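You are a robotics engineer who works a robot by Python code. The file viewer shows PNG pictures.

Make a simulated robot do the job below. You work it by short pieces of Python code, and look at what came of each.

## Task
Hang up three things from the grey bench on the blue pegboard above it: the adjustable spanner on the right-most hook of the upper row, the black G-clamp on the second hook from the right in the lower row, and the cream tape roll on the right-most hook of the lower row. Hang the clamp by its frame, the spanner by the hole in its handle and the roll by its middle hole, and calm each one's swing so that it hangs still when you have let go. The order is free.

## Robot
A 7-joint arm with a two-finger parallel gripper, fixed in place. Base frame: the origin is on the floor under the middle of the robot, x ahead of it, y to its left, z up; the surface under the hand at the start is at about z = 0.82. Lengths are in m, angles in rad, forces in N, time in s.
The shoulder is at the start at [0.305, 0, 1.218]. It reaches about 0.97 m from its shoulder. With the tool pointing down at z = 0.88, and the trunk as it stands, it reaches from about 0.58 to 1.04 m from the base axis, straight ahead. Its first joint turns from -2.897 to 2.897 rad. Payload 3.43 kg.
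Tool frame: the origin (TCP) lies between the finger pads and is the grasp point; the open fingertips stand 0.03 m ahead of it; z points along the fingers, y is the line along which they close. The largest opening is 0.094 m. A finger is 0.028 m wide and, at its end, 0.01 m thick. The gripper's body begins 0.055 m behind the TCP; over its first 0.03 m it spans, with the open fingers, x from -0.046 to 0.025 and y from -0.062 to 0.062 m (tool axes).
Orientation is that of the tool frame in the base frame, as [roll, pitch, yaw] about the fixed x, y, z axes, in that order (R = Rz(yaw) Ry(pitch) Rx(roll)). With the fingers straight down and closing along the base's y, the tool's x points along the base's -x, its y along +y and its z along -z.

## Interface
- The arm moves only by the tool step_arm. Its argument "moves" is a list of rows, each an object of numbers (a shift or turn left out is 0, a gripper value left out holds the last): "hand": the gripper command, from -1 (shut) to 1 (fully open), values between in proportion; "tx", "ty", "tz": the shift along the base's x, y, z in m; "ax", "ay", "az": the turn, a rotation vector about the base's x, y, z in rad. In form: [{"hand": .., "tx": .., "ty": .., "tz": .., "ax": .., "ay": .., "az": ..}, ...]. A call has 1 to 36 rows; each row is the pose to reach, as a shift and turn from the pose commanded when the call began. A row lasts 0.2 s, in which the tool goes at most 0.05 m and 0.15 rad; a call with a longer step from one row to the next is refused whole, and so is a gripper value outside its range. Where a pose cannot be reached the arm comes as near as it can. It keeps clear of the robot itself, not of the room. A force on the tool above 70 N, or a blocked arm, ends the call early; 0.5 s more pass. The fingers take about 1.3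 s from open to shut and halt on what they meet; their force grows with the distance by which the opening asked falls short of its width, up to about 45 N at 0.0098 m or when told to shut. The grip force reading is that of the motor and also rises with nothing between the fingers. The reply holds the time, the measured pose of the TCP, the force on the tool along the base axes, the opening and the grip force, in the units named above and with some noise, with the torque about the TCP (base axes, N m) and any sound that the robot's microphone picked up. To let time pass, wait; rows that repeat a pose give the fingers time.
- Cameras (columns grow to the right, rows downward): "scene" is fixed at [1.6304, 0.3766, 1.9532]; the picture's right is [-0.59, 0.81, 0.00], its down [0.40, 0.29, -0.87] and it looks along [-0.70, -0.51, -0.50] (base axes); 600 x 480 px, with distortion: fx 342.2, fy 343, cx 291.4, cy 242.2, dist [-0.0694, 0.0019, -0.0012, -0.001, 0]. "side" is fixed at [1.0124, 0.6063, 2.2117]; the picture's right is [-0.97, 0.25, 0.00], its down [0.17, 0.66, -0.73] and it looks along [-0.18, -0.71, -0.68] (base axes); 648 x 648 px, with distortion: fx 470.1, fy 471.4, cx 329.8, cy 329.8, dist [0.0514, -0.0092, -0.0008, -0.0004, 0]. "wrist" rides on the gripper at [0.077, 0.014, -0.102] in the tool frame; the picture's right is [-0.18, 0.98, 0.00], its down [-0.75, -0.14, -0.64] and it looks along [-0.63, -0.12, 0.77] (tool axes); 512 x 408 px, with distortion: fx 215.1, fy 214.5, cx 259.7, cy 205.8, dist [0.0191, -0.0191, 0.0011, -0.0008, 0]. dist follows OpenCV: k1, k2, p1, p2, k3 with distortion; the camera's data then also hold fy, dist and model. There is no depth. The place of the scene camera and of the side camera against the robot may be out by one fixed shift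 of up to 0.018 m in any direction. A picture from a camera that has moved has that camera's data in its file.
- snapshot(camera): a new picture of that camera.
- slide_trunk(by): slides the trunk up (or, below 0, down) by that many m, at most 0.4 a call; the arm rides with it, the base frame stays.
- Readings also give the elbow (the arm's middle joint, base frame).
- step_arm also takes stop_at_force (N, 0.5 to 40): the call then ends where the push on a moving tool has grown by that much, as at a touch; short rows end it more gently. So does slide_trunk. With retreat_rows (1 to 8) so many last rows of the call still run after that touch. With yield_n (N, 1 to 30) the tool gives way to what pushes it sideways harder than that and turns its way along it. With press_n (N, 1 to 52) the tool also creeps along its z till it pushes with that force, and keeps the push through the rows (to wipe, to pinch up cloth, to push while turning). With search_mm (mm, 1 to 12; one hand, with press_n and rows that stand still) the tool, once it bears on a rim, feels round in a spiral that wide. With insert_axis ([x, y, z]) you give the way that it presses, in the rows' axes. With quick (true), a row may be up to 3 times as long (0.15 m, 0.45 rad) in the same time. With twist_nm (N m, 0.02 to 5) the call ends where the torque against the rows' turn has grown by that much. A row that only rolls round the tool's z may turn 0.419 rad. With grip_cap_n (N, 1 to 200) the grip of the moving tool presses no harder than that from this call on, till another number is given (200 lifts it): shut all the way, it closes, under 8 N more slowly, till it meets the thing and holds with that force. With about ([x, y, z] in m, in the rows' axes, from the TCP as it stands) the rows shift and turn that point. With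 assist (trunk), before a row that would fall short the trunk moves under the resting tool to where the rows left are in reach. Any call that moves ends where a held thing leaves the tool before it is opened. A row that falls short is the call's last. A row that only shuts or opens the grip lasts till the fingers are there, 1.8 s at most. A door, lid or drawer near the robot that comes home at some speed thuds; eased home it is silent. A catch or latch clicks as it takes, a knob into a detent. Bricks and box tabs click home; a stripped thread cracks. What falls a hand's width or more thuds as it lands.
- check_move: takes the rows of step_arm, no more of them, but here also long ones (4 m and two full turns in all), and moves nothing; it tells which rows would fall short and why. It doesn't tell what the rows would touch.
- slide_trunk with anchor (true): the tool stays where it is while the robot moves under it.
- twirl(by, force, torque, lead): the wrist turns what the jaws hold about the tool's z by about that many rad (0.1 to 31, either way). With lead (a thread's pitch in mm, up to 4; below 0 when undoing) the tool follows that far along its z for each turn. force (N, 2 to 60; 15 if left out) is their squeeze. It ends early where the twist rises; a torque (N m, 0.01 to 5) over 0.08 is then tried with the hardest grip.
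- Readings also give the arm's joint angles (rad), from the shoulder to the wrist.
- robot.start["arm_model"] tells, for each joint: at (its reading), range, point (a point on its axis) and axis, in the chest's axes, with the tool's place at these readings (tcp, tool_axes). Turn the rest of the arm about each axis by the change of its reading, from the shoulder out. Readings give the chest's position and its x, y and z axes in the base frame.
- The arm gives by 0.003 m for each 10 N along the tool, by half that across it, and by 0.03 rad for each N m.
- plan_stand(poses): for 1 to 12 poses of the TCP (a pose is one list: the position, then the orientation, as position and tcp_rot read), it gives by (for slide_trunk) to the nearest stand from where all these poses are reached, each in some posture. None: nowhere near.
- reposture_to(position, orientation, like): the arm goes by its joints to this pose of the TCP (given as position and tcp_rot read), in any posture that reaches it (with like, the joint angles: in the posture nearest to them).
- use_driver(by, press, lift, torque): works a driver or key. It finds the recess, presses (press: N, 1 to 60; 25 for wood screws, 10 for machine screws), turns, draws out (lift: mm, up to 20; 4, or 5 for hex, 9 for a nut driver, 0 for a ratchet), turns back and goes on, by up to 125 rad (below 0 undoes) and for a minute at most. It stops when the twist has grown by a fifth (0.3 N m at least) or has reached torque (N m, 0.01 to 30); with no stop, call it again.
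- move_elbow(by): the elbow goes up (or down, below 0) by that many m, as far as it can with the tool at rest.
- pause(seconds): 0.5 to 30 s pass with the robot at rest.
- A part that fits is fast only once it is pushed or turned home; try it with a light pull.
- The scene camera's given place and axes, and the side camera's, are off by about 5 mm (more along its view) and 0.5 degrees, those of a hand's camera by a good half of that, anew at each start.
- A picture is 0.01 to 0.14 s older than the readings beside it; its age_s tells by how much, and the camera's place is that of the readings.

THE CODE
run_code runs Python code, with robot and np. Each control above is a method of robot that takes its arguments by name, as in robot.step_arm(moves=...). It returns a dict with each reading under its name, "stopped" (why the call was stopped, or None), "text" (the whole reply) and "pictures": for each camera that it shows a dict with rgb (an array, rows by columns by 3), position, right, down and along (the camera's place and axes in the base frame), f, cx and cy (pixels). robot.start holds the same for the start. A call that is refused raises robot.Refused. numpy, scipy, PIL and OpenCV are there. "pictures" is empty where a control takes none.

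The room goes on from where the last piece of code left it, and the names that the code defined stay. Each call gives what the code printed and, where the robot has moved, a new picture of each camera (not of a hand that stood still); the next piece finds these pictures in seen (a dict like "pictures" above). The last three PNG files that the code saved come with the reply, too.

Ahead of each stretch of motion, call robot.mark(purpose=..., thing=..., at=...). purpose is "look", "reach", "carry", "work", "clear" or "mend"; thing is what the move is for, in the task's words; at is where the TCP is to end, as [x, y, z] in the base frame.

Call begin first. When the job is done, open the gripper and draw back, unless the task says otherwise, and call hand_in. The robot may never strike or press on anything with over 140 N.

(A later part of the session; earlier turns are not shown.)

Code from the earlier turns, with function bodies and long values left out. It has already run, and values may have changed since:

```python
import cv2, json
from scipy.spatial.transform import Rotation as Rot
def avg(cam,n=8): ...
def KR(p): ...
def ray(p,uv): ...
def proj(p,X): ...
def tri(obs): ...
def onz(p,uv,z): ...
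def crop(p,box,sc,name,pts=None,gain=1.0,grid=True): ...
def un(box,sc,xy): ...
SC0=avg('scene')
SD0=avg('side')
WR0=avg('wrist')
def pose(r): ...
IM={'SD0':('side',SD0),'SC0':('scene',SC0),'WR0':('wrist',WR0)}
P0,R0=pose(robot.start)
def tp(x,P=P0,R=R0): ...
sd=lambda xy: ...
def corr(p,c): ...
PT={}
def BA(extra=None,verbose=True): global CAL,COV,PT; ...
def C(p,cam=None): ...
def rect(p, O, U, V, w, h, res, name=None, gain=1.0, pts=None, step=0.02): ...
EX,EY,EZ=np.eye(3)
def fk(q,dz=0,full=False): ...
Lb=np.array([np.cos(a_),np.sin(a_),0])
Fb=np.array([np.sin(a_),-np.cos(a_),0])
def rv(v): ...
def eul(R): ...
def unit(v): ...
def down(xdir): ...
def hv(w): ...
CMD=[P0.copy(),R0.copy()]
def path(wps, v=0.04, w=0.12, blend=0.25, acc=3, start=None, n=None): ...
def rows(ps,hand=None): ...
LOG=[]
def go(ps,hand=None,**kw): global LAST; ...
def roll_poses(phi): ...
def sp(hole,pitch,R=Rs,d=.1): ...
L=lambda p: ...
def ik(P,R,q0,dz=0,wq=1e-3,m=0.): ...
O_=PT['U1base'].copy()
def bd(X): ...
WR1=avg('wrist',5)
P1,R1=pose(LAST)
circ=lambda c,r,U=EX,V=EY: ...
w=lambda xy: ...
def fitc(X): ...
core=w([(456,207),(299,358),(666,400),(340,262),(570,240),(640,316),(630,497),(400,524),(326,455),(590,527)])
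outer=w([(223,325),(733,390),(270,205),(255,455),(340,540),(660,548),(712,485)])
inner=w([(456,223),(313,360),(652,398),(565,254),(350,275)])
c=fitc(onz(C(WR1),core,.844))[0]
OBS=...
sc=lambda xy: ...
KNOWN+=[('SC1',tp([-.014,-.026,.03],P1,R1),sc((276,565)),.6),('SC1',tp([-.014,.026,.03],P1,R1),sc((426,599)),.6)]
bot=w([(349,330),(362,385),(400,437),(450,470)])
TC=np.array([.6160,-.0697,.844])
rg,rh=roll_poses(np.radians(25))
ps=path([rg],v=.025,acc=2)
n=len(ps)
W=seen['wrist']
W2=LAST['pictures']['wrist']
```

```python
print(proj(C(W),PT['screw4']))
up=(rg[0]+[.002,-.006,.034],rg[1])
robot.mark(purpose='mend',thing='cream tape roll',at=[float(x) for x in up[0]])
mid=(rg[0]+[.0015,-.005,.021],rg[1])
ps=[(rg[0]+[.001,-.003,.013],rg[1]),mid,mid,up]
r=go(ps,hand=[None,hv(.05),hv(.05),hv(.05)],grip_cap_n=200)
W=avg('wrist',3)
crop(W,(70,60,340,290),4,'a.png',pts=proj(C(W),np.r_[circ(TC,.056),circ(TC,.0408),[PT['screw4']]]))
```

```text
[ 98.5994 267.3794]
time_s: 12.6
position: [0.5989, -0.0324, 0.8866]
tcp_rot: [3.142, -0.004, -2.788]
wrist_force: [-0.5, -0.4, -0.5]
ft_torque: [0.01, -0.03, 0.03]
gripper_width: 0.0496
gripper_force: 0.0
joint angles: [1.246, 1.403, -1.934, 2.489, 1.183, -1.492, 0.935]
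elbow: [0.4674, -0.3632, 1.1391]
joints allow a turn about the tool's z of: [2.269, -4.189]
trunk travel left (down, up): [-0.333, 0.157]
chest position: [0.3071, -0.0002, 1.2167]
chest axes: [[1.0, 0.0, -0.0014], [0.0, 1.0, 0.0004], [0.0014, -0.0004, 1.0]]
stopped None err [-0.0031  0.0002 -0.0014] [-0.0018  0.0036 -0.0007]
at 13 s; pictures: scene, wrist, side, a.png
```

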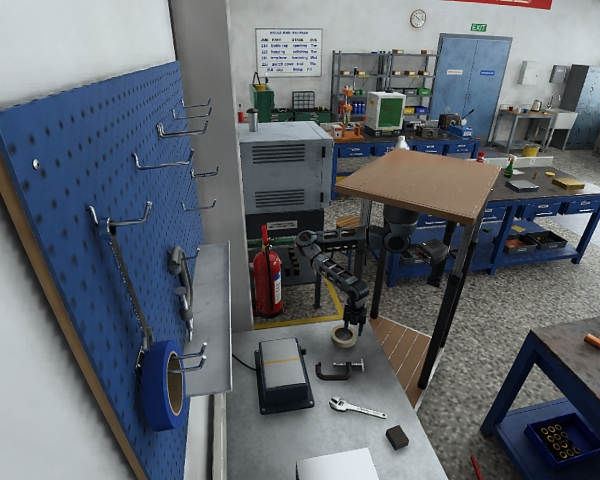

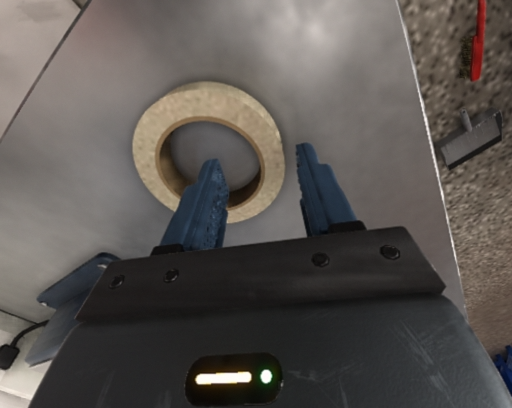

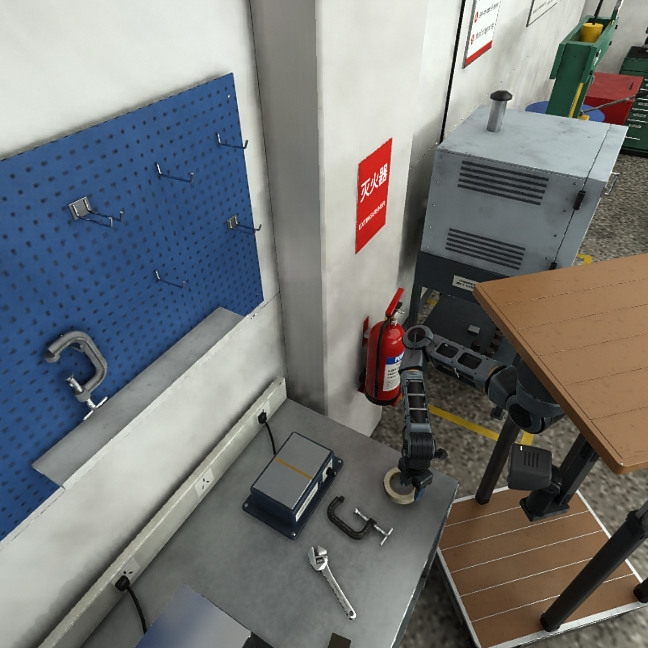

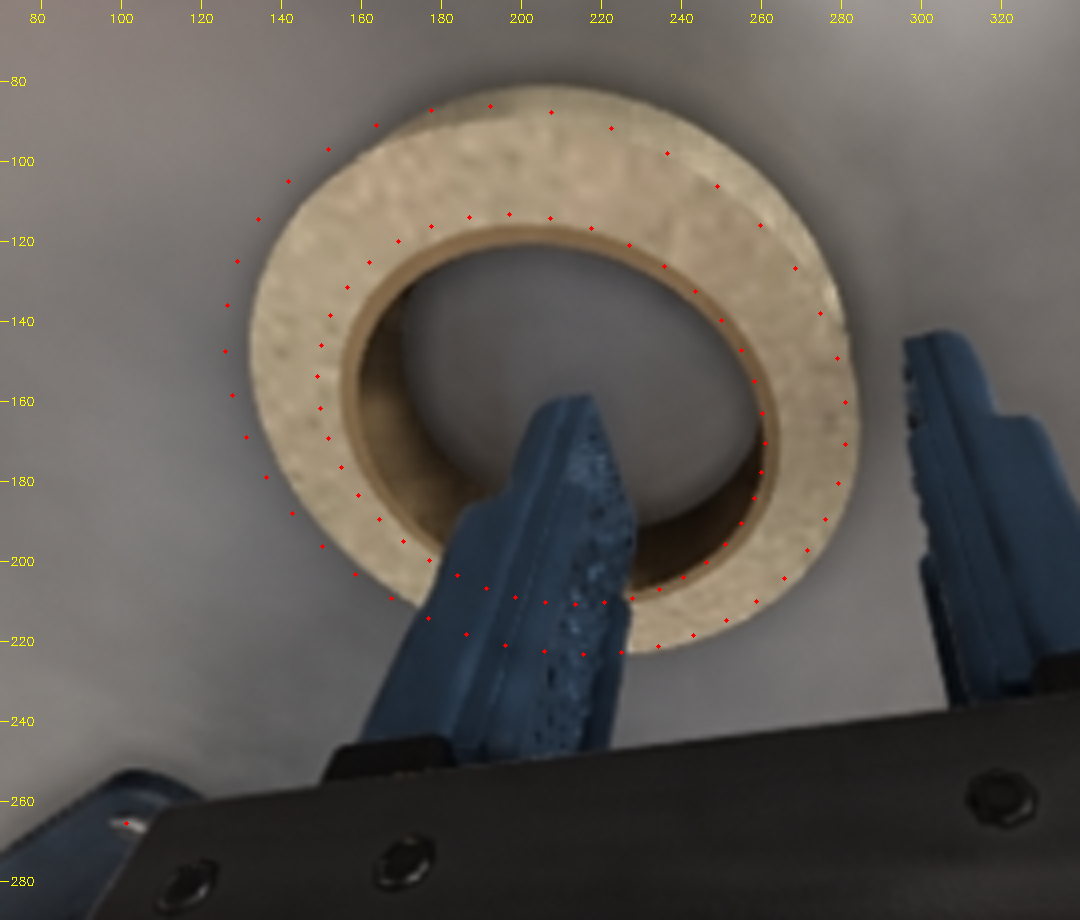

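```python
w=lambda xy:un((70,60),4,xy)
core=w([(530,225),(342,385),(780,440),(400,268),(660,262),(745,345),(745,540),(650,593),(375,490),(420,545)])
outer=w([(250,345),(860,425),(310,202),(290,490),(380,587),(760,615),(830,535),(650,652)])
c1=fitc(onz(C(W),core,.844));c2=fitc(onz(C(W),outer,.844));print(c1,c2)
TC=np.r_[(c1[0]+c2[0])/2,.844]
rg,rh=roll_poses(np.radians(25)); rg[0][2]=.854
CMD[0]=CMD[0]+[-.002,0,-.001]
robot.mark(purpose='reach',thing='cream tape roll',at=[float(x) for x in rg[0]])
ps=path([(rg[0]+[0,0,.024],rg[1]),rg],v=.01,acc=1)
r=go(ps,stop_at_force=6)
if not r['stopped'] and abs(r['position'][2]-.854)<.003:
    r=go([rg],hand=-1)
```

```text
(array([ 0.6164, -0.0664]), np.float64(0.04001118949231009), np.float64(0.0004921062446595272)) (array([ 0.6174, -0.0665]), np.float64(0.05551096083531528), np.float64(0.0003927413134920089))
time_s: 15.1
position: [0.6021, -0.0244, 0.8528]
tcp_rot: [3.142, -0.004, -2.788]
wrist_force: [-0.4, 0.6, 0.6]
ft_torque: [-0.03, -0.02, 0.01]
gripper_width: 0.0496
gripper_force: 0.1
joint angles: [1.223, 1.347, -2.011, 2.442, 1.091, -1.475, 0.941]
elbow: [0.4709, -0.3537, 1.1154]
joints allow a turn about the tool's z of: [2.443, -4.363]
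trunk travel left (down, up): [-0.333, 0.157]
chest position: [0.3071, -0.0002, 1.2167]
chest axes: [[1.0, 0.0, -0.0014], [0.0, 1.0, 0.0004], [0.0014, -0.0004, 1.0]]
stopped None err [ 0.0012 -0.0011 -0.0012] [-0.0018  0.0036 -0.0007]
time_s: 16.0
position: [0.6016, -0.0235, 0.8545]
tcp_rot: [3.142, -0.006, -2.788]
wrist_force: [0.8, 0.1, 0.5]
mean force: [-0.16, 0.03, -0.06]
ft_torque: [-0.15, -0.01, 0.02]
gripper_width: 0.0188
gripper_force: 44.9
joint angles: [1.222, 1.347, -2.007, 2.44, 1.096, -1.475, 0.937]
elbow: [0.4709, -0.3537, 1.1154]
joints allow a turn about the tool's z of: [2.443, -4.363]
trunk travel left (down, up): [-0.333, 0.157]
chest position: [0.307, -0.0002, 1.2168]
chest axes: [[1.0, 0.0, -0.0013], [0.0, 1.0, 0.0004], [0.0013, -0.0004, 1.0]]
stopped None err [ 0.0007 -0.0002  0.0005] [-0.0025  0.0055 -0.0007]
at 16 s; pictures: scene, wrist, side
```

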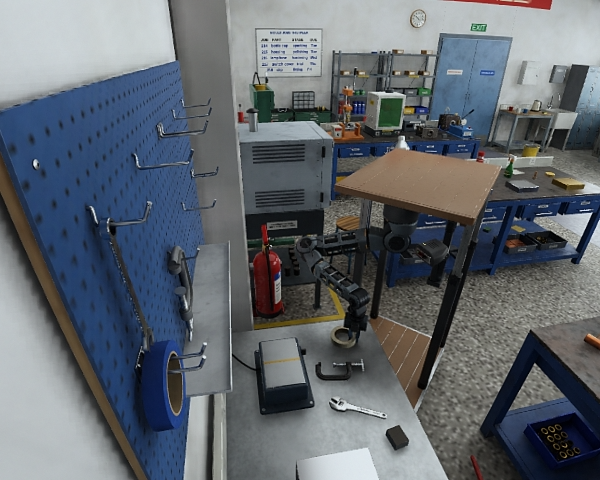

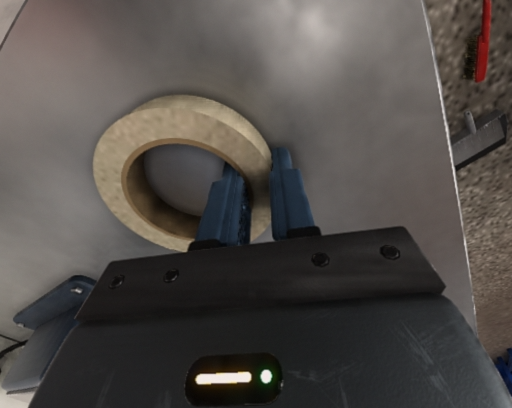

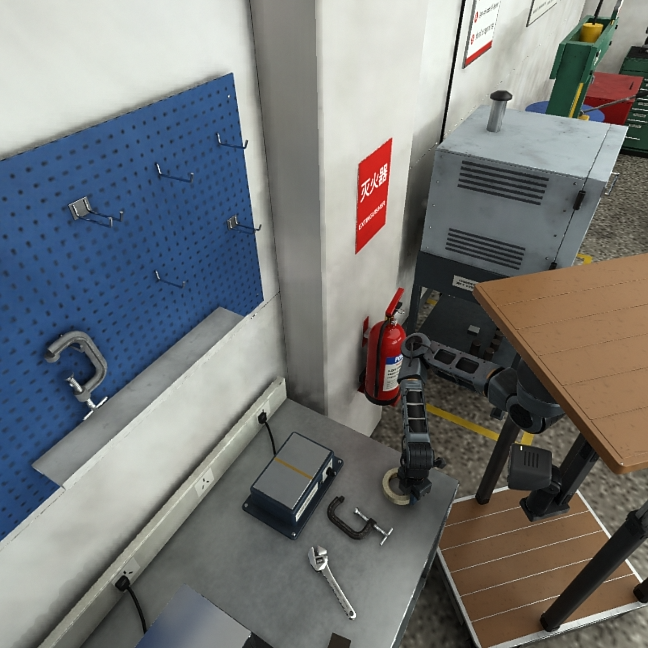

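```python
P,R=pose(LAST)
c_t=np.array([0.,-.046,.0225]) # roll centre in tool axes
print('roll centre in tool',R.T@(TC-[0,0,.012]-P))
L1tip=PT['L1tip_far']+Lb*.0127
Rr=rh[1]
cpre=L1tip-Fb*.075; cpre[2]=1.592
pre=(cpre-Rr@c_t,Rr)
robot.mark(purpose='carry',thing='cream tape roll',at=[float(x) for x in pre[0]+Fb*.115-[0,0,.027]])
r=robot.slide_trunk(by=.155); print(r['text'])
DZ=r['chest position'][2]-LAST['chest position'][2]; print(DZ)
CMD[0]=CMD[0]+[0,0,.155]
ps=path([(CMD[0]*.45+pre[0]*.55-Fb*.01+[0,0,.02],rv(Lb*.5)@Rr),pre])
ck=robot.check_move(moves=rows(ps))['text'];print(len(ps),ck)
if ck.startswith('every row'): r=go(ps)
```

```text
roll centre in tool [ 0.0004 -0.0456  0.0225]
time_s: 18.4
position: [0.6012, -0.0236, 1.009]
tcp_rot: [3.139, -0.004, -2.79]
wrist_force: [0.1, 0.9, -0.2]
ft_torque: [0.01, 0.03, 0.03]
gripper_width: 0.0187
gripper_force: 44.5
joint angles: [1.22, 1.356, -2.012, 2.442, 1.098, -1.464, 0.942]
elbow: [0.4728, -0.3505, 1.2722]
trunk travel left (down, up): [-0.488, 0.002]
chest position: [0.307, -0.0004, 1.3719]
chest axes: [[1.0, 0.0, -0.0014], [0.0, 1.0, 0.0004], [0.0014, -0.0004, 1.0]]
0.1550999999999998
20 every row is in reach
time_s: 23.3
position: [0.8866, -0.3185, 1.5499]
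tcp_rot: [-1.572, 0.43, -2.354]
wrist_force: [0.2, -0.1, -1.0]
ft_torque: [0.05, -0.04, 0.0]
gripper_width: 0.0188
gripper_force: 45.1
joint angles: [1.323, 1.897, -1.358, 1.925, 0.389, -1.436, 0.354]
elbow: [0.4348, -0.3573, 1.5095]
joints allow a turn about the tool's z of: [5.061, 0.0]
trunk travel left (down, up): [-0.488, 0.002]
chest position: [0.3071, -0.0007, 1.3721]
chest axes: [[1.0, 0.0, -0.0014], [0.0, 1.0, 0.0006], [0.0014, -0.0006, 1.0]]
stopped None err [ 0.0015 -0.0024 -0.0004] [-0.0037  0.0052 -0.0025]
at 23 s; pictures: scene, wrist, side
```

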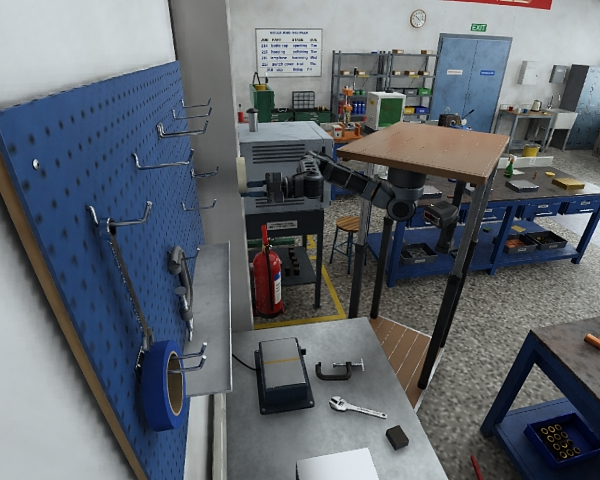

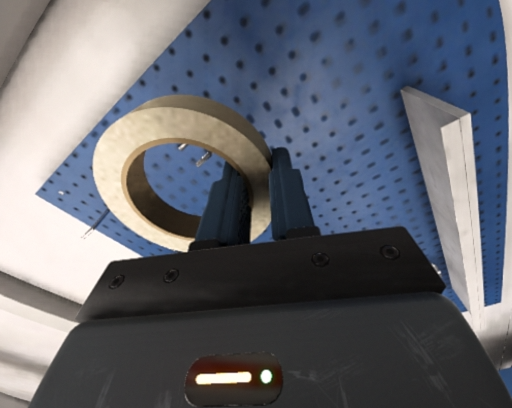

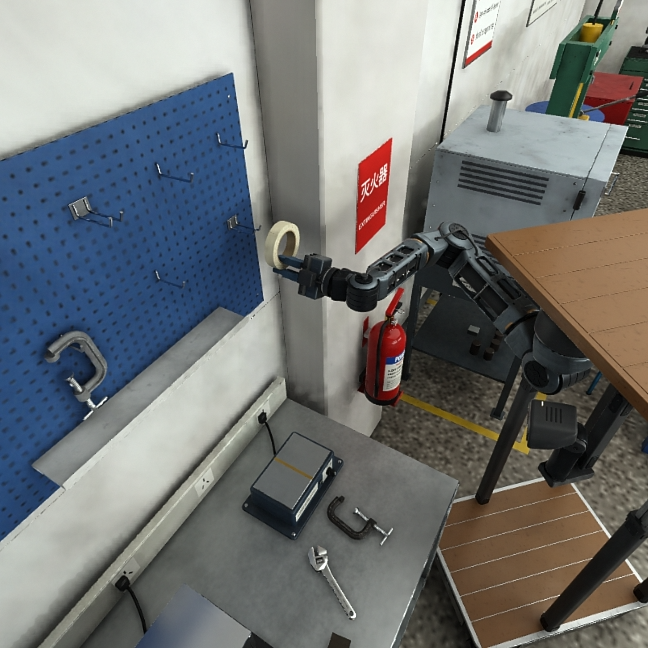

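```python
def avg(cam,n=8):
    ps=[robot.snapshot(camera=cam)['pictures'][cam] for i in range(n)]
    p=dict(ps[-1]); p['rgb']=np.mean([q['rgb'].astype(float) for q in ps],axis=0)
    for k in('position','right','down','along'): p[k]=np.mean([q[k] for q in ps],axis=0)
    if cam=='wrist': print('cam pos sd',np.std([q['position'] for q in ps],axis=0))
    return p
def shots(tag,n=6):
    o=[avg(c,n) for c in('wrist','side','scene')]
    for k,c,p in zip(('WR','SD','SC'),('wrist','side','scene'),o): IM[k+tag]=(c,p)
    return o
WR2,SD2,SC2=shots('2'); P2,R2=pose(LAST)
print(R2.T@(WR2['position']-P2),R1.T@(WR1['position']-P1),R0.T@(WR0['position']-P0))
hk=np.array([PT[k] for k in PT if k[:2] in('U1','L1')]+[PT['L1tip_far']+Lb*.0254,PT['L1bend_far']+Lb*.0254])
crop(WR2,(160,125,230,185),14,'a.png',pts=proj(C(WR2),hk),gain=1.2)
crop(WR2,(25,170,135,255),10,'b.png',pts=proj(C(WR2),hk))
crop(SD2,(215,205,335,305),9,'c.png',gain=1.3,pts=proj(C(SD2),np.r_[circ(tp(c_t-[0,0,.012],P2,R2),.056,R2[:,0],R2[:,1]),[tp([sx*.014,sy*.0194,.03],P2,R2) for sx in(-1,1) for sy in(-1,1)]]))
```

```text
cam pos sd [0. 0. 0.]
[ 0.0766  0.0161 -0.1015] [ 0.0785  0.0162 -0.101 ] [ 0.0778  0.0156 -0.1009]
at 23 s; pictures: a.png, b.png, c.png
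```

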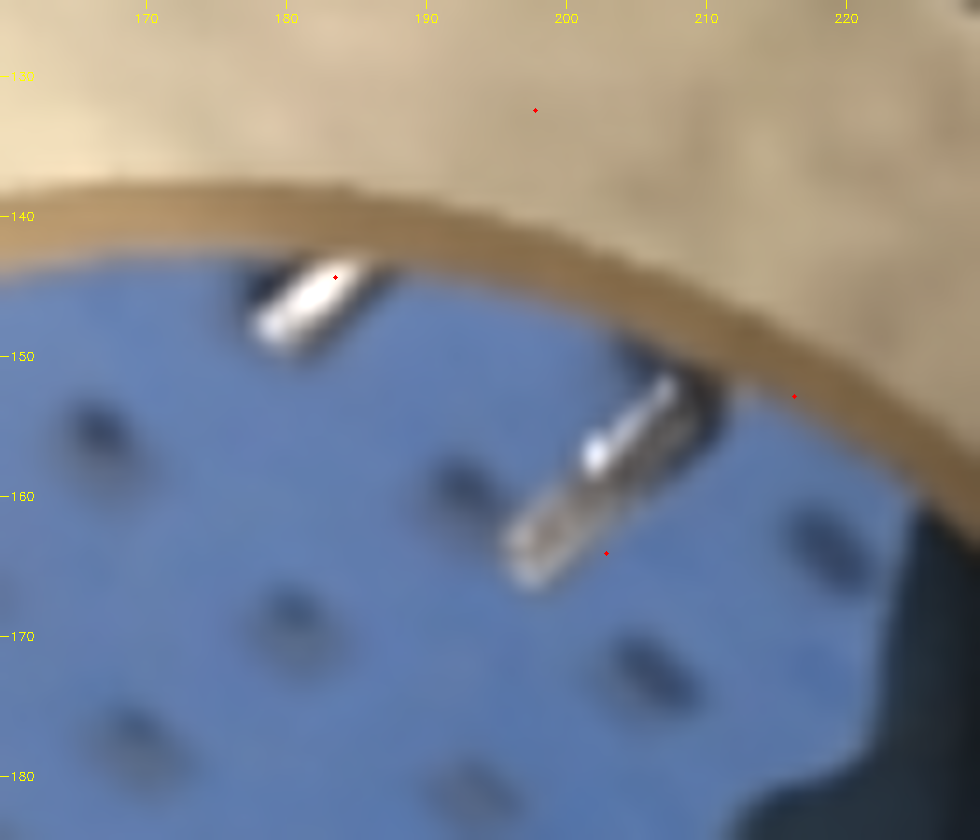

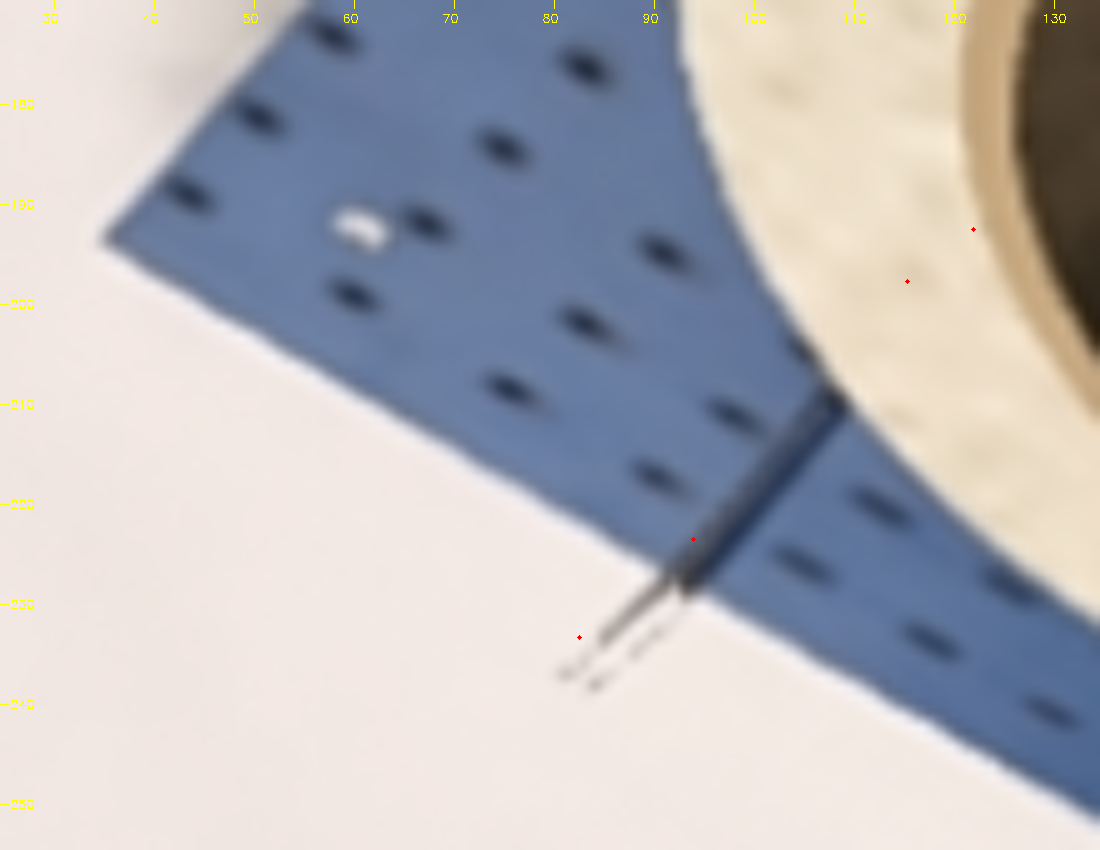

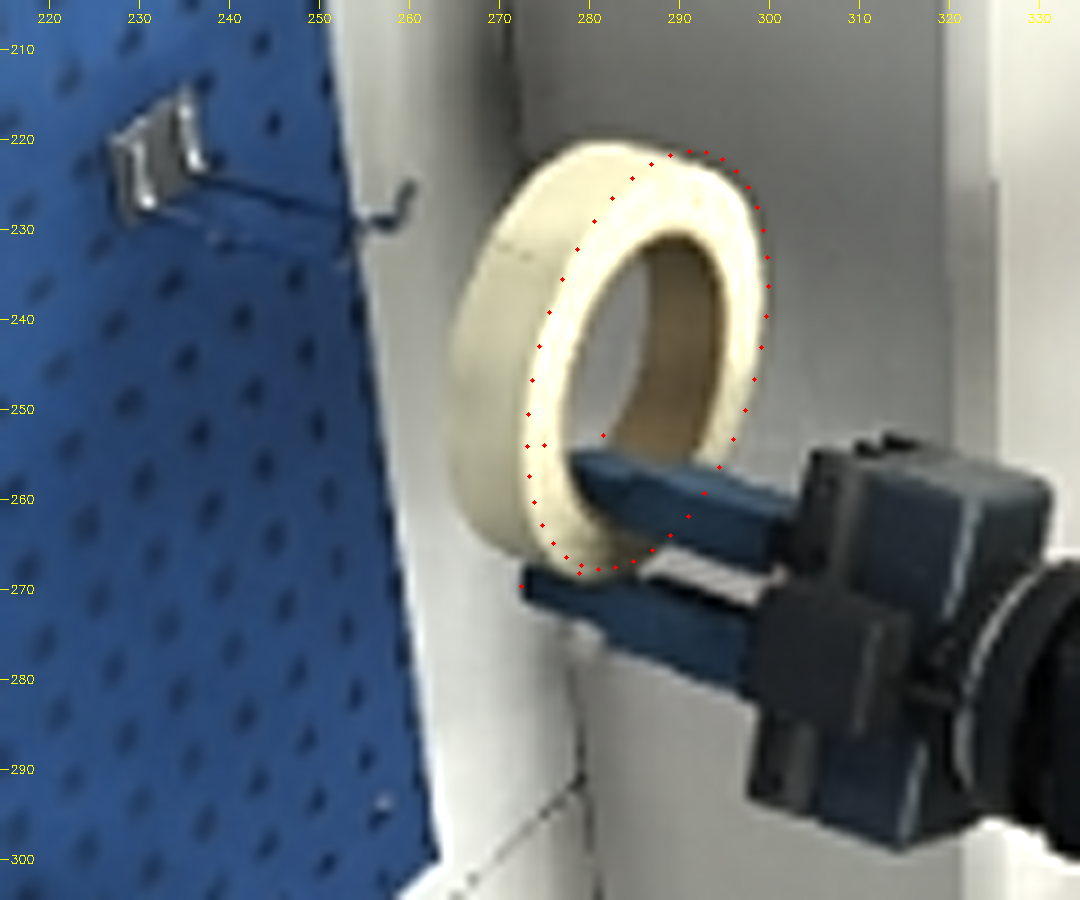

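```python
a=lambda xy:un((160,125),14,xy); b=lambda xy:un((25,170),10,xy); sd=lambda xy:un((215,205),9,xy)
OBS+=[('WR2','L1tip_far',a((275,330)),.8),('WR2','L1tip_near',a((526,560)),.8),('SD0','L1tip_near',un((205,120),10,(499,1108)),.7),
('WR2','U1tip',b((584,678)),.8),('WR2','U1bend',b((688,587)),1.)]
KNOWN+=[('SD2',tp([-.014,.0194,.03],P2,R2),sd((521,596)),.7)]
BA(verbose=False)
for k in PT:
    if k[:2] in('U1','L1','L2'): print(k,PT[k],bd(PT[k]))
Oc=O_+Fb*.005+Lb*.15; Oc[2]=1.65
rect(C(WR2),Oc,-Lb,EZ,.56,.62,.0006,'a.png',step=.05)
rect(C(SD2),Oc,-Lb,EZ,.56,.62,.0006,'b.png',step=.05,gain=1.4)
```

```text
SD0 rms 0.23 [('L1tip_near', array([ 0.7, -1.4]))]
SC0 rms 0.19 []
WR0 rms 0.31 []
WR1 rms 0.11 []
SC1 rms 0.26 []
WR2 rms 0.39 []
SD2 rms 0.05 []
scene [ 0.0033  0.0081 -0.0107 -0.0053  0.0064  0.0048] [0.0036 0.0037 0.0035 0.0032 0.0032 0.0024]
side [-0.0049  0.0073 -0.0101 -0.0015 -0.0009  0.0035] [0.0037 0.0038 0.0036 0.003  0.0031 0.0024]
wrist [-0.0004  0.001   0.0053 -0.0026 -0.0034 -0.0006] [0.0006 0.0005 0.0009 0.0028 0.0032 0.0027]
L1base_far [ 0.9856 -0.4625  1.5991] [-0.0132 -0.0007  1.5991]
L1bend_far [ 0.9372 -0.4104  1.604 ] [-0.0102 -0.0718  1.604 ]
L1tip_far [ 0.9311 -0.4066  1.6202] [-0.0117 -0.0788  1.6202]
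L1tip_near [ 0.9464 -0.3905  1.6187] [ 0.0105 -0.0792  1.6187]
L2base [ 1.1726 -0.2718  1.5996] [ 0.254  -0.002   1.5996]
L2bend [ 1.1239 -0.2254  1.6012] [ 0.2527 -0.0692  1.6012]
L2tip [ 1.1181 -0.219   1.6205] [ 0.2531 -0.0778  1.6205]
L2top [ 1.1749 -0.2754  1.6186] [0.253  0.0023 1.6186]
U1base [ 0.9946 -0.452   1.8025] [ 0.0007 -0.0017  1.8025]
U1bend [ 0.9459 -0.4042  1.8064] [ 0.0004 -0.07    1.8064]
U1tip [ 0.9397 -0.3987  1.8238] [-0.0001 -0.0782  1.8238]
U1top [ 0.9967 -0.4535  1.8233] [0.001  0.0008 1.8233]
at 23 s; pictures: a.png, b.png
```

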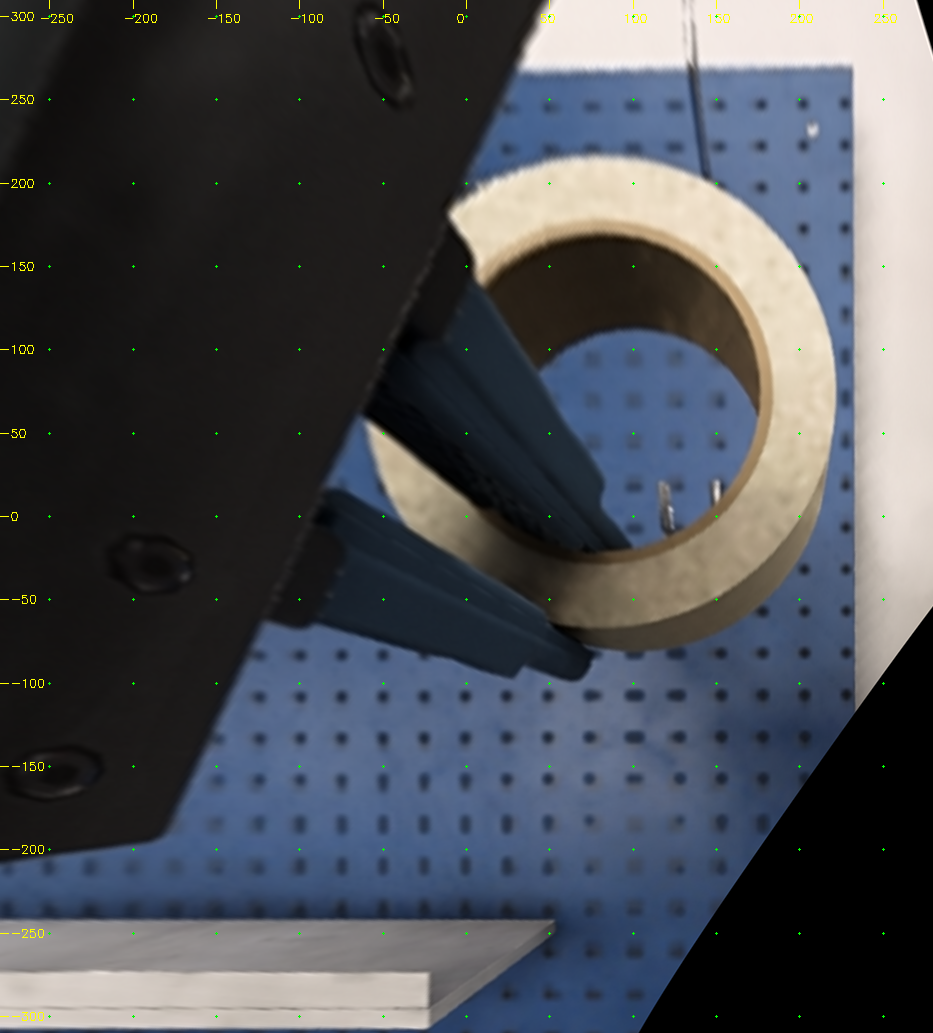

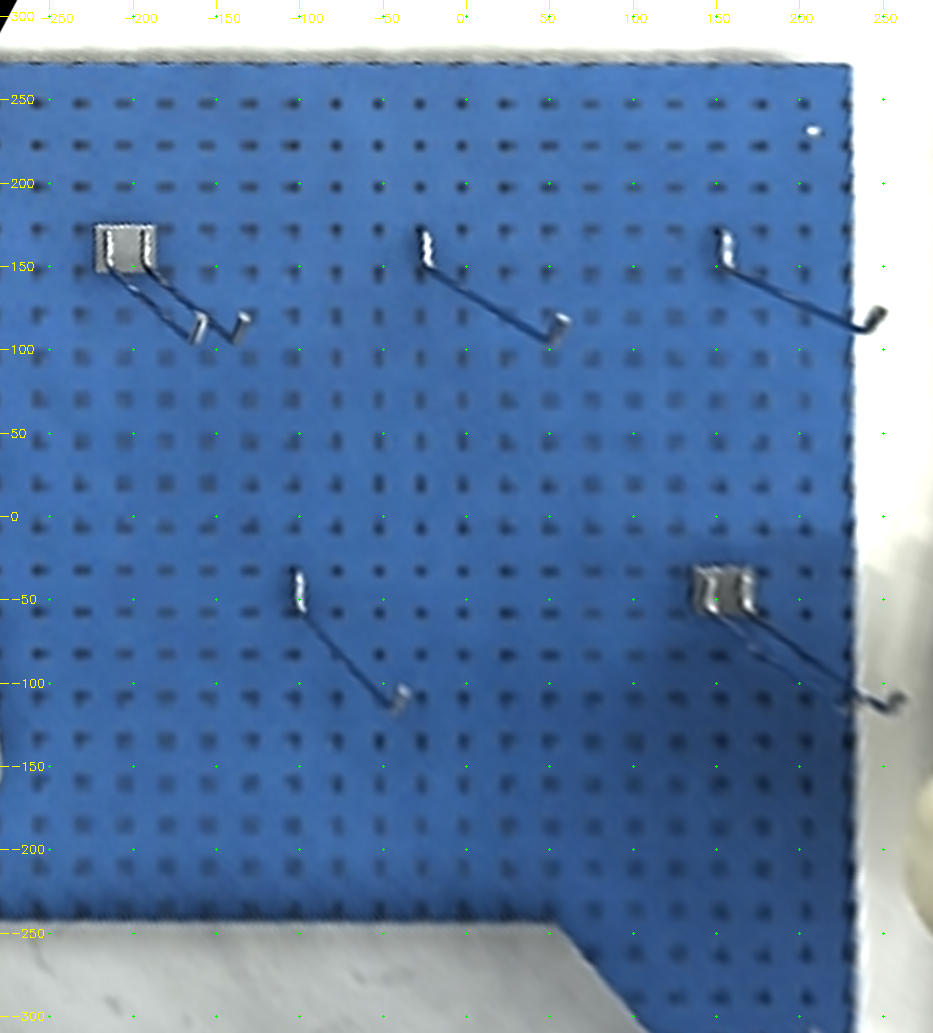

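```python
def wb(l,f,z): X=O_+Lb*l+Fb*f; X[2]=z; return X
HE=[]
def he(W,r):
    P,R=pose(r); HE.append((R.T@(W['position']-P),R.T@KR(W)[1].T))
for W_,r_ in((WR0,robot.start),(WR1,LOG[0]),(W,LOG[2]),(WR2,LAST)): he(W_,r_)
def HEm(): return np.mean([h[0] for h in HE],0),Rot.from_matrix([h[1] for h in HE]).mean().as_matrix()
def toolpose(W=None):
    W=W or robot.snapshot(camera='wrist')['pictures']['wrist']
    t,Rc=HEm(); R=KR(W)[1].T@Rc.T; return W['position']-R@t,R
print([ (h[0],Rot.from_matrix(h[1]@HEm()[1].T).as_rotvec()) for h in HE])
Pm,Rm=toolpose(WR2); print(Pm-CMD[0],Rot.from_matrix(Rm@CMD[1].T).as_rotvec())
CMD[0],CMD[1]=Pm,Rm
rp=lambda f,z:(wb(-.0007,f,z)-Rr@c_t,Rr)
ps=path([rp(-.115,1.597),rp(-.040,1.597),rp(-.034,1.570)],v=.014,blend=.3,acc=2)
print(bd([p[0]+Rr@c_t for p in ps]))
r=go(ps+[ps[-1]])
W=avg('wrist',4); he(W,r); Pm,Rm=toolpose(W); print(bd(Pm+Rm@c_t))
crop(W,(60,70,300,270),4,'a.png')
crop(avg('side',4),(205,195,305,305),9,'b.png',gain=1.2)
```

```text
[(array([ 0.0778,  0.0156, -0.1009]), array([0.0005, 0.0008, 0.0001])), (array([ 0.0785,  0.0162, -0.101 ]), array([-0.0011, -0.0008, -0.0014])), (array([ 0.0753,  0.0156, -0.1022]), array([-0.0004, -0.0007,  0.0011])), (array([ 0.0766,  0.0161, -0.1015]), array([0.001 , 0.0007, 0.0001]))]
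[ 0.0018 -0.0021 -0.0004] [-0.004   0.0047 -0.0036]
[[ 0.0004 -0.1473  1.592 ]
 [ 0.     -0.136   1.5938]
 [-0.0004 -0.1223  1.5957]
 [-0.0007 -0.1086  1.5968]
 [-0.0007 -0.0948  1.597 ]
 [-0.0007 -0.081   1.597 ]
 [-0.0007 -0.0672  1.597 ]
 [-0.0007 -0.0536  1.5968]
 [-0.0007 -0.0424  1.5936]
 [-0.0007 -0.037   1.583 ]
 [-0.0007 -0.0345  1.5723]
 [-0.0007 -0.034   1.57  ]]
time_s: 26.0
position: [0.9683, -0.3987, 1.5291]
tcp_rot: [-1.571, 0.44, -2.345]
wrist_force: [0.0, -0.3, -1.2]
ft_torque: [0.03, 0.0, 0.0]
gripper_width: 0.0187
gripper_force: 45.3
joint angles: [1.213, 1.815, -1.438, 1.564, 0.302, -1.161, 0.298]
elbow: [0.4799, -0.3498, 1.4762]
joints allow a turn about the tool's z of: [5.934, -0.698]
trunk travel left (down, up): [-0.488, 0.002]
chest position: [0.3072, -0.0009, 1.3721]
chest axes: [[1.0, 0.0, -0.0015], [0.0, 1.0, 0.0007], [0.0015, -0.0007, 1.0]]
stopped None err [-0.0001  0.0019  0.0008] [ 0.0027 -0.0024  0.006 ]
cam pos sd [0. 0. 0.]
[-0.0003 -0.0351  1.5706]
at 26 s; pictures: scene, wrist, side, a.png, b.png
```

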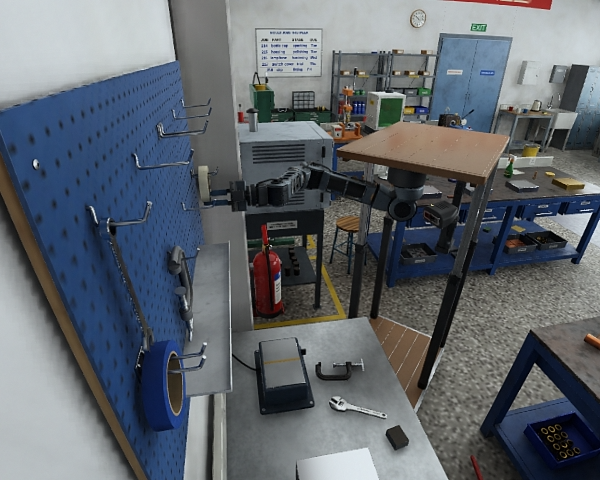

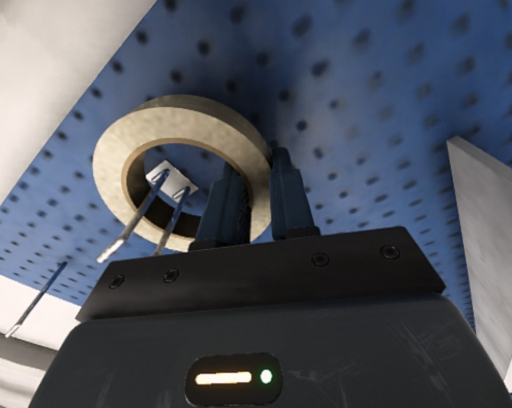

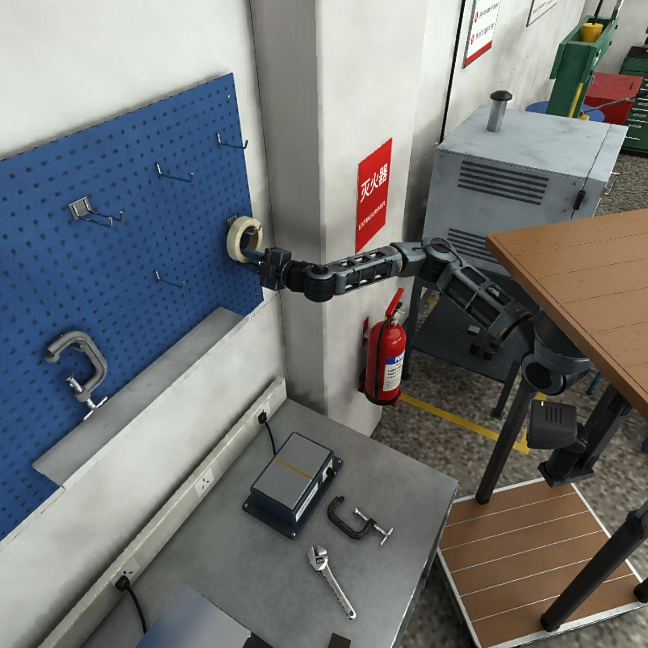

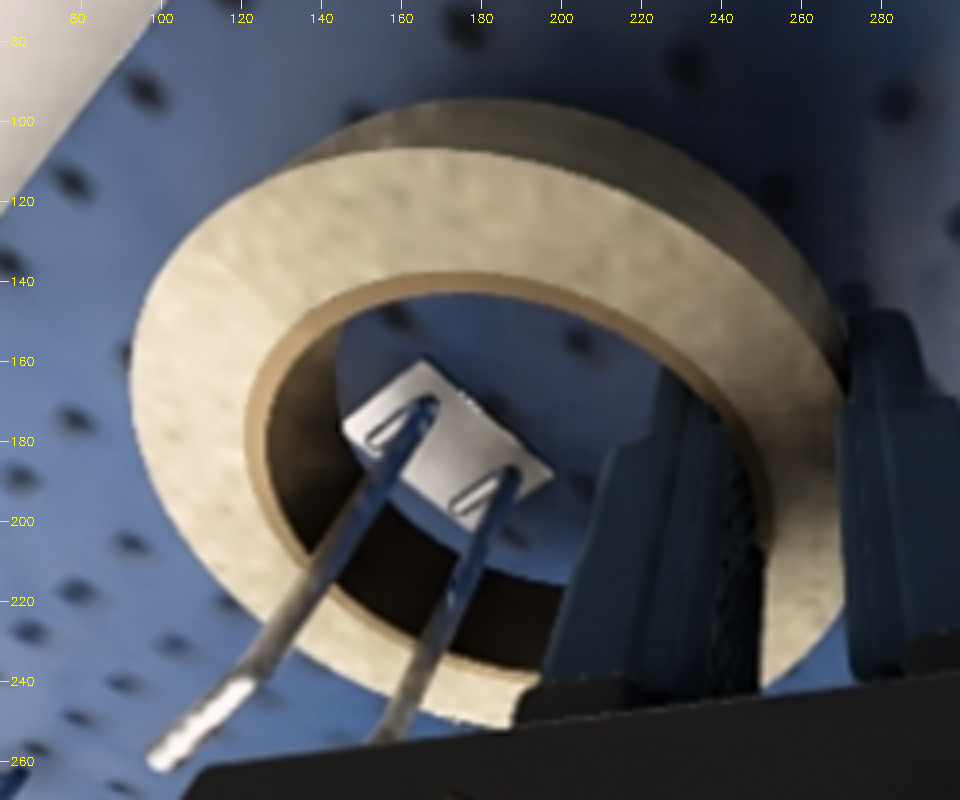

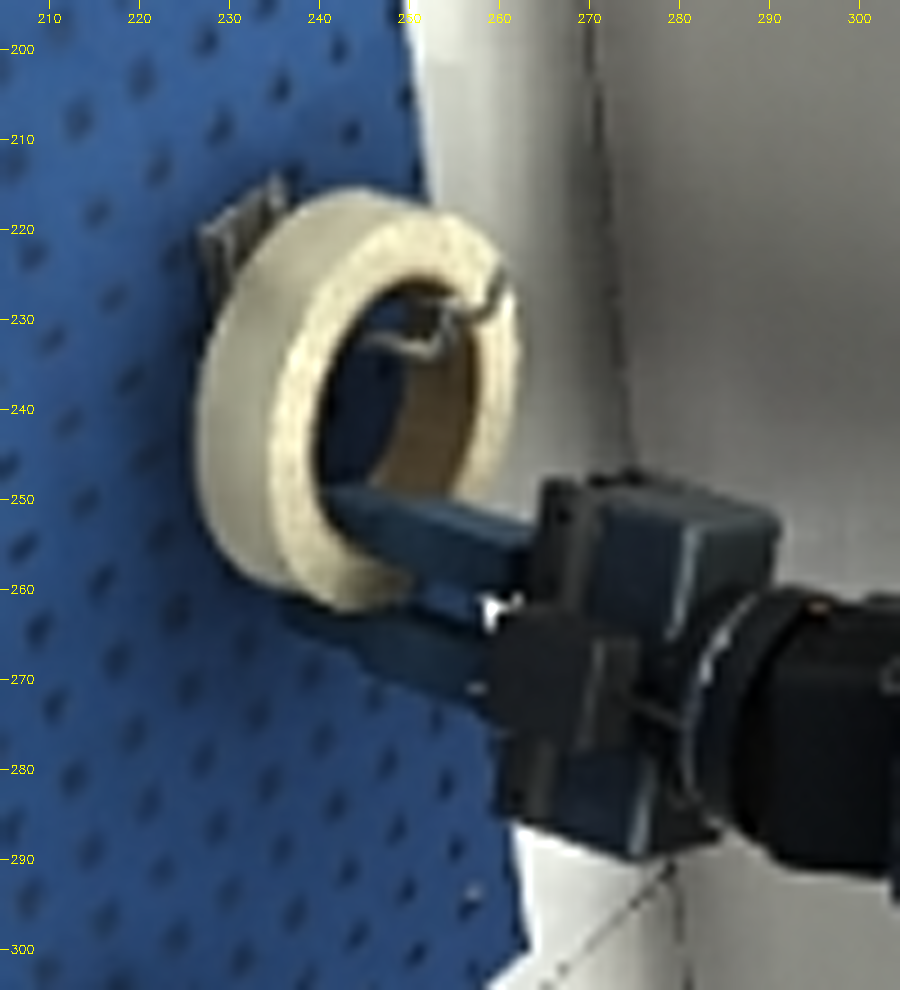

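```python
WR3,SD3,SC3=shots('3'); P3,R3=toolpose(WR3)
ps=[rp(-.034,z) for z in np.arange(1.569,1.5655,-.001)]
r=go(ps+[ps[-1]]*2,stop_at_force=2.5)
crop(WR3,(0,245,85,345),10,'a.png',pts=proj(C(WR3),[PT[k] for k in PT if k[:2]=='U1']))
```

```text
cam pos sd [0. 0. 0.]
time_s: 27.6
position: [0.9681, -0.3979, 1.5269]
tcp_rot: [-1.574, 0.439, -2.349]
wrist_force: [-0.5, -0.5, -0.6]
ft_torque: [0.0, 0.05, 0.0]
gripper_width: 0.0187
gripper_force: 44.8
joint angles: [1.215, 1.81, -1.44, 1.569, 0.297, -1.164, 0.3]
elbow: [0.4769, -0.351, 1.4745]
joints allow a turn about the tool's z of: [5.934, -0.698]
trunk travel left (down, up): [-0.488, 0.002]
chest position: [0.3072, -0.0008, 1.3721]
chest axes: [[1.0, 0.0, -0.0015], [0.0, 1.0, 0.0007], [0.0015, -0.0007, 1.0]]
stopped in row 5: the force on the tool changed by as much as was asked; the commanded pose now lies on the row's line, as far along as the tool got
stopped stopped in row 5: the force on the tool changed by as much as was asked; the commanded pose now lies on the row's line, as far along as the tool got err [-0.0003  0.0027  0.0026] [0.0039 0.0002 0.0033]
at 28 s; pictures: scene, wrist, side, a.png
```

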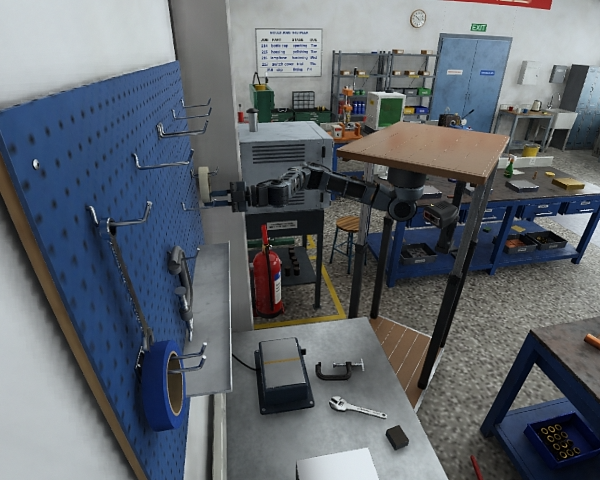

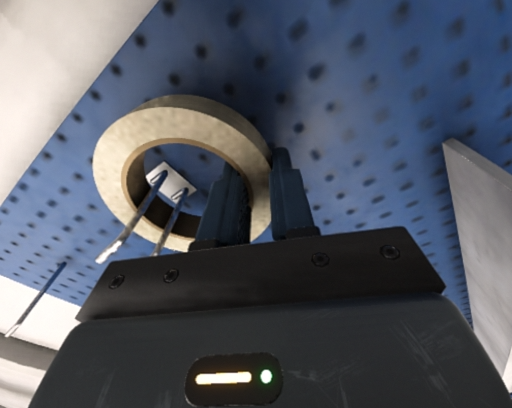

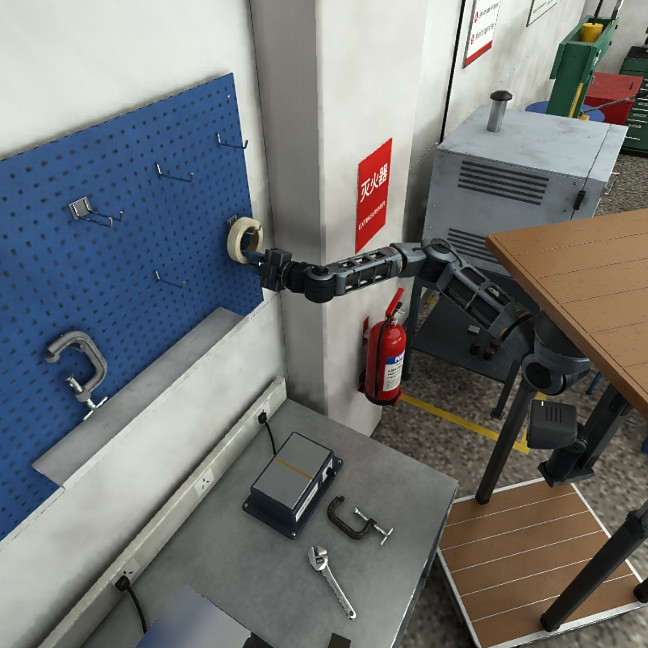

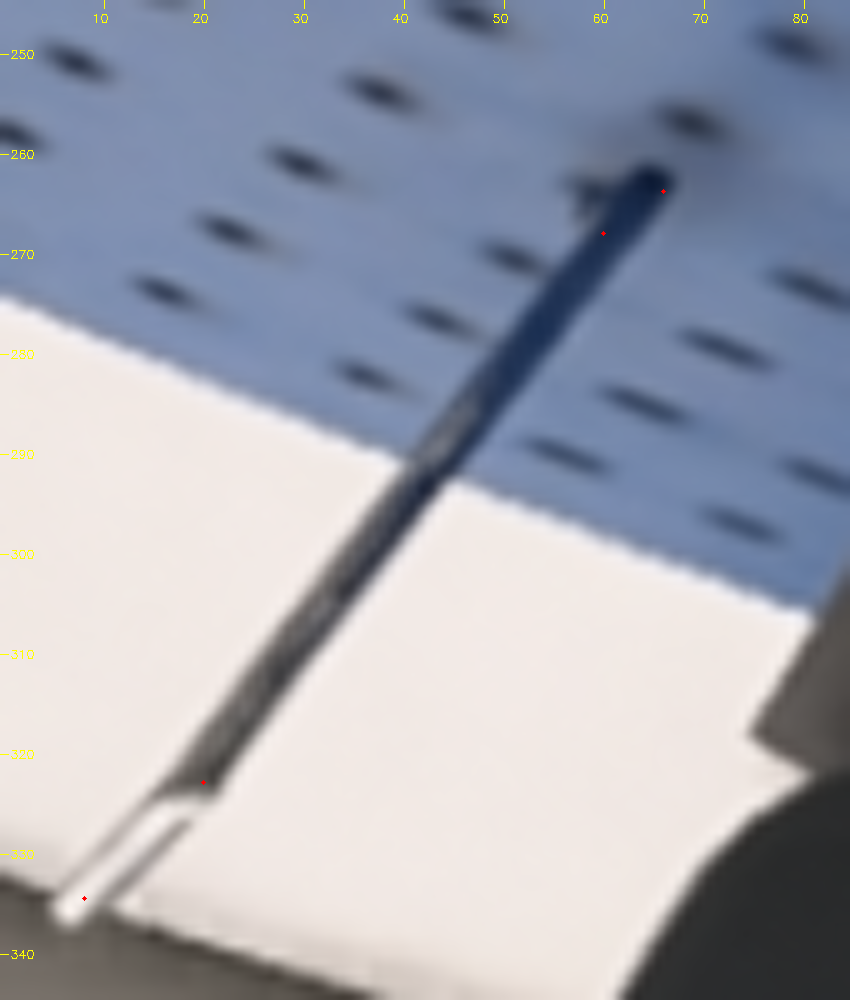

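```python
CMD[0],CMD[1]=toolpose()
robot.mark(purpose='clear',thing='cream tape roll',at=[float(x) for x in CMD[0]-Fb*.09])
r=go([tuple(CMD)],hand=hv(.036))
import time
def still(cam,box,n=6,dt=.15):
    x0,y0,x1,y1=box; ims=[]
    for i in range(n):
        ims.append(cv2.GaussianBlur(robot.snapshot(camera=cam)['pictures'][cam]['rgb'][y0:y1,x0:x1].astype(np.float32).mean(2),(0,0),1)); time.sleep(dt)
    print('max diffs',[round(float(np.abs(a-ims[0]).max()),1) for a in ims[1:]])
still('wrist',(80,80,290,260))
crop(avg('wrist',2),(60,70,320,270),4,'a.png')
print(bd(tri([(C(SD0),(95,408)),(C(SC0),(188,330))])[0]),bd(tri([(C(SD0),(76,332)),(C(SC0),(178,247))])[0]))
rect(C(SD0),wb(.5,-.03,1.53),-Lb,EZ,.24,.26,.0003,'b.png',gain=1.3)
cu=unit([.575,-.818,0]); cr=np.cross(cu,EZ)
rect(C(SD0),[.785,.005,.835],cr,cu,.16,.24,.00025,'c.png',gain=1.5)
```

```text
time_s: 28.3
position: [0.9694, -0.3983, 1.5251]
tcp_rot: [-1.575, 0.436, -2.346]
wrist_force: [0.6, 0.7, 0.6]
mean force: [-0.41, -0.19, 0.24]
ft_torque: [-0.01, 0.0, 0.0]
gripper_width: 0.0355
gripper_force: 0.1
joint angles: [1.213, 1.81, -1.44, 1.569, 0.298, -1.166, 0.3]
elbow: [0.48, -0.3515, 1.4718]
joints allow a turn about the tool's z of: [5.934, -0.698]
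trunk travel left (down, up): [-0.488, 0.002]
chest position: [0.3072, -0.0008, 1.3721]
chest axes: [[1.0, 0.0, -0.0015], [0.0, 1.0, 0.0007], [0.0015, -0.0007, 1.0]]
stopped None err [ 0.003  -0.0003 -0.0023] [0.0018 0.0048 0.0011]
max diffs [21.2, 11.5, 6.5, 17.3, 2.1]
cam pos sd [0. 0. 0.]
[ 0.4946 -0.0055  1.4273] [ 0.4628 -0.0116  1.6157]
at 28 s; pictures: scene, wrist, side, a.png, b.png, c.png
```

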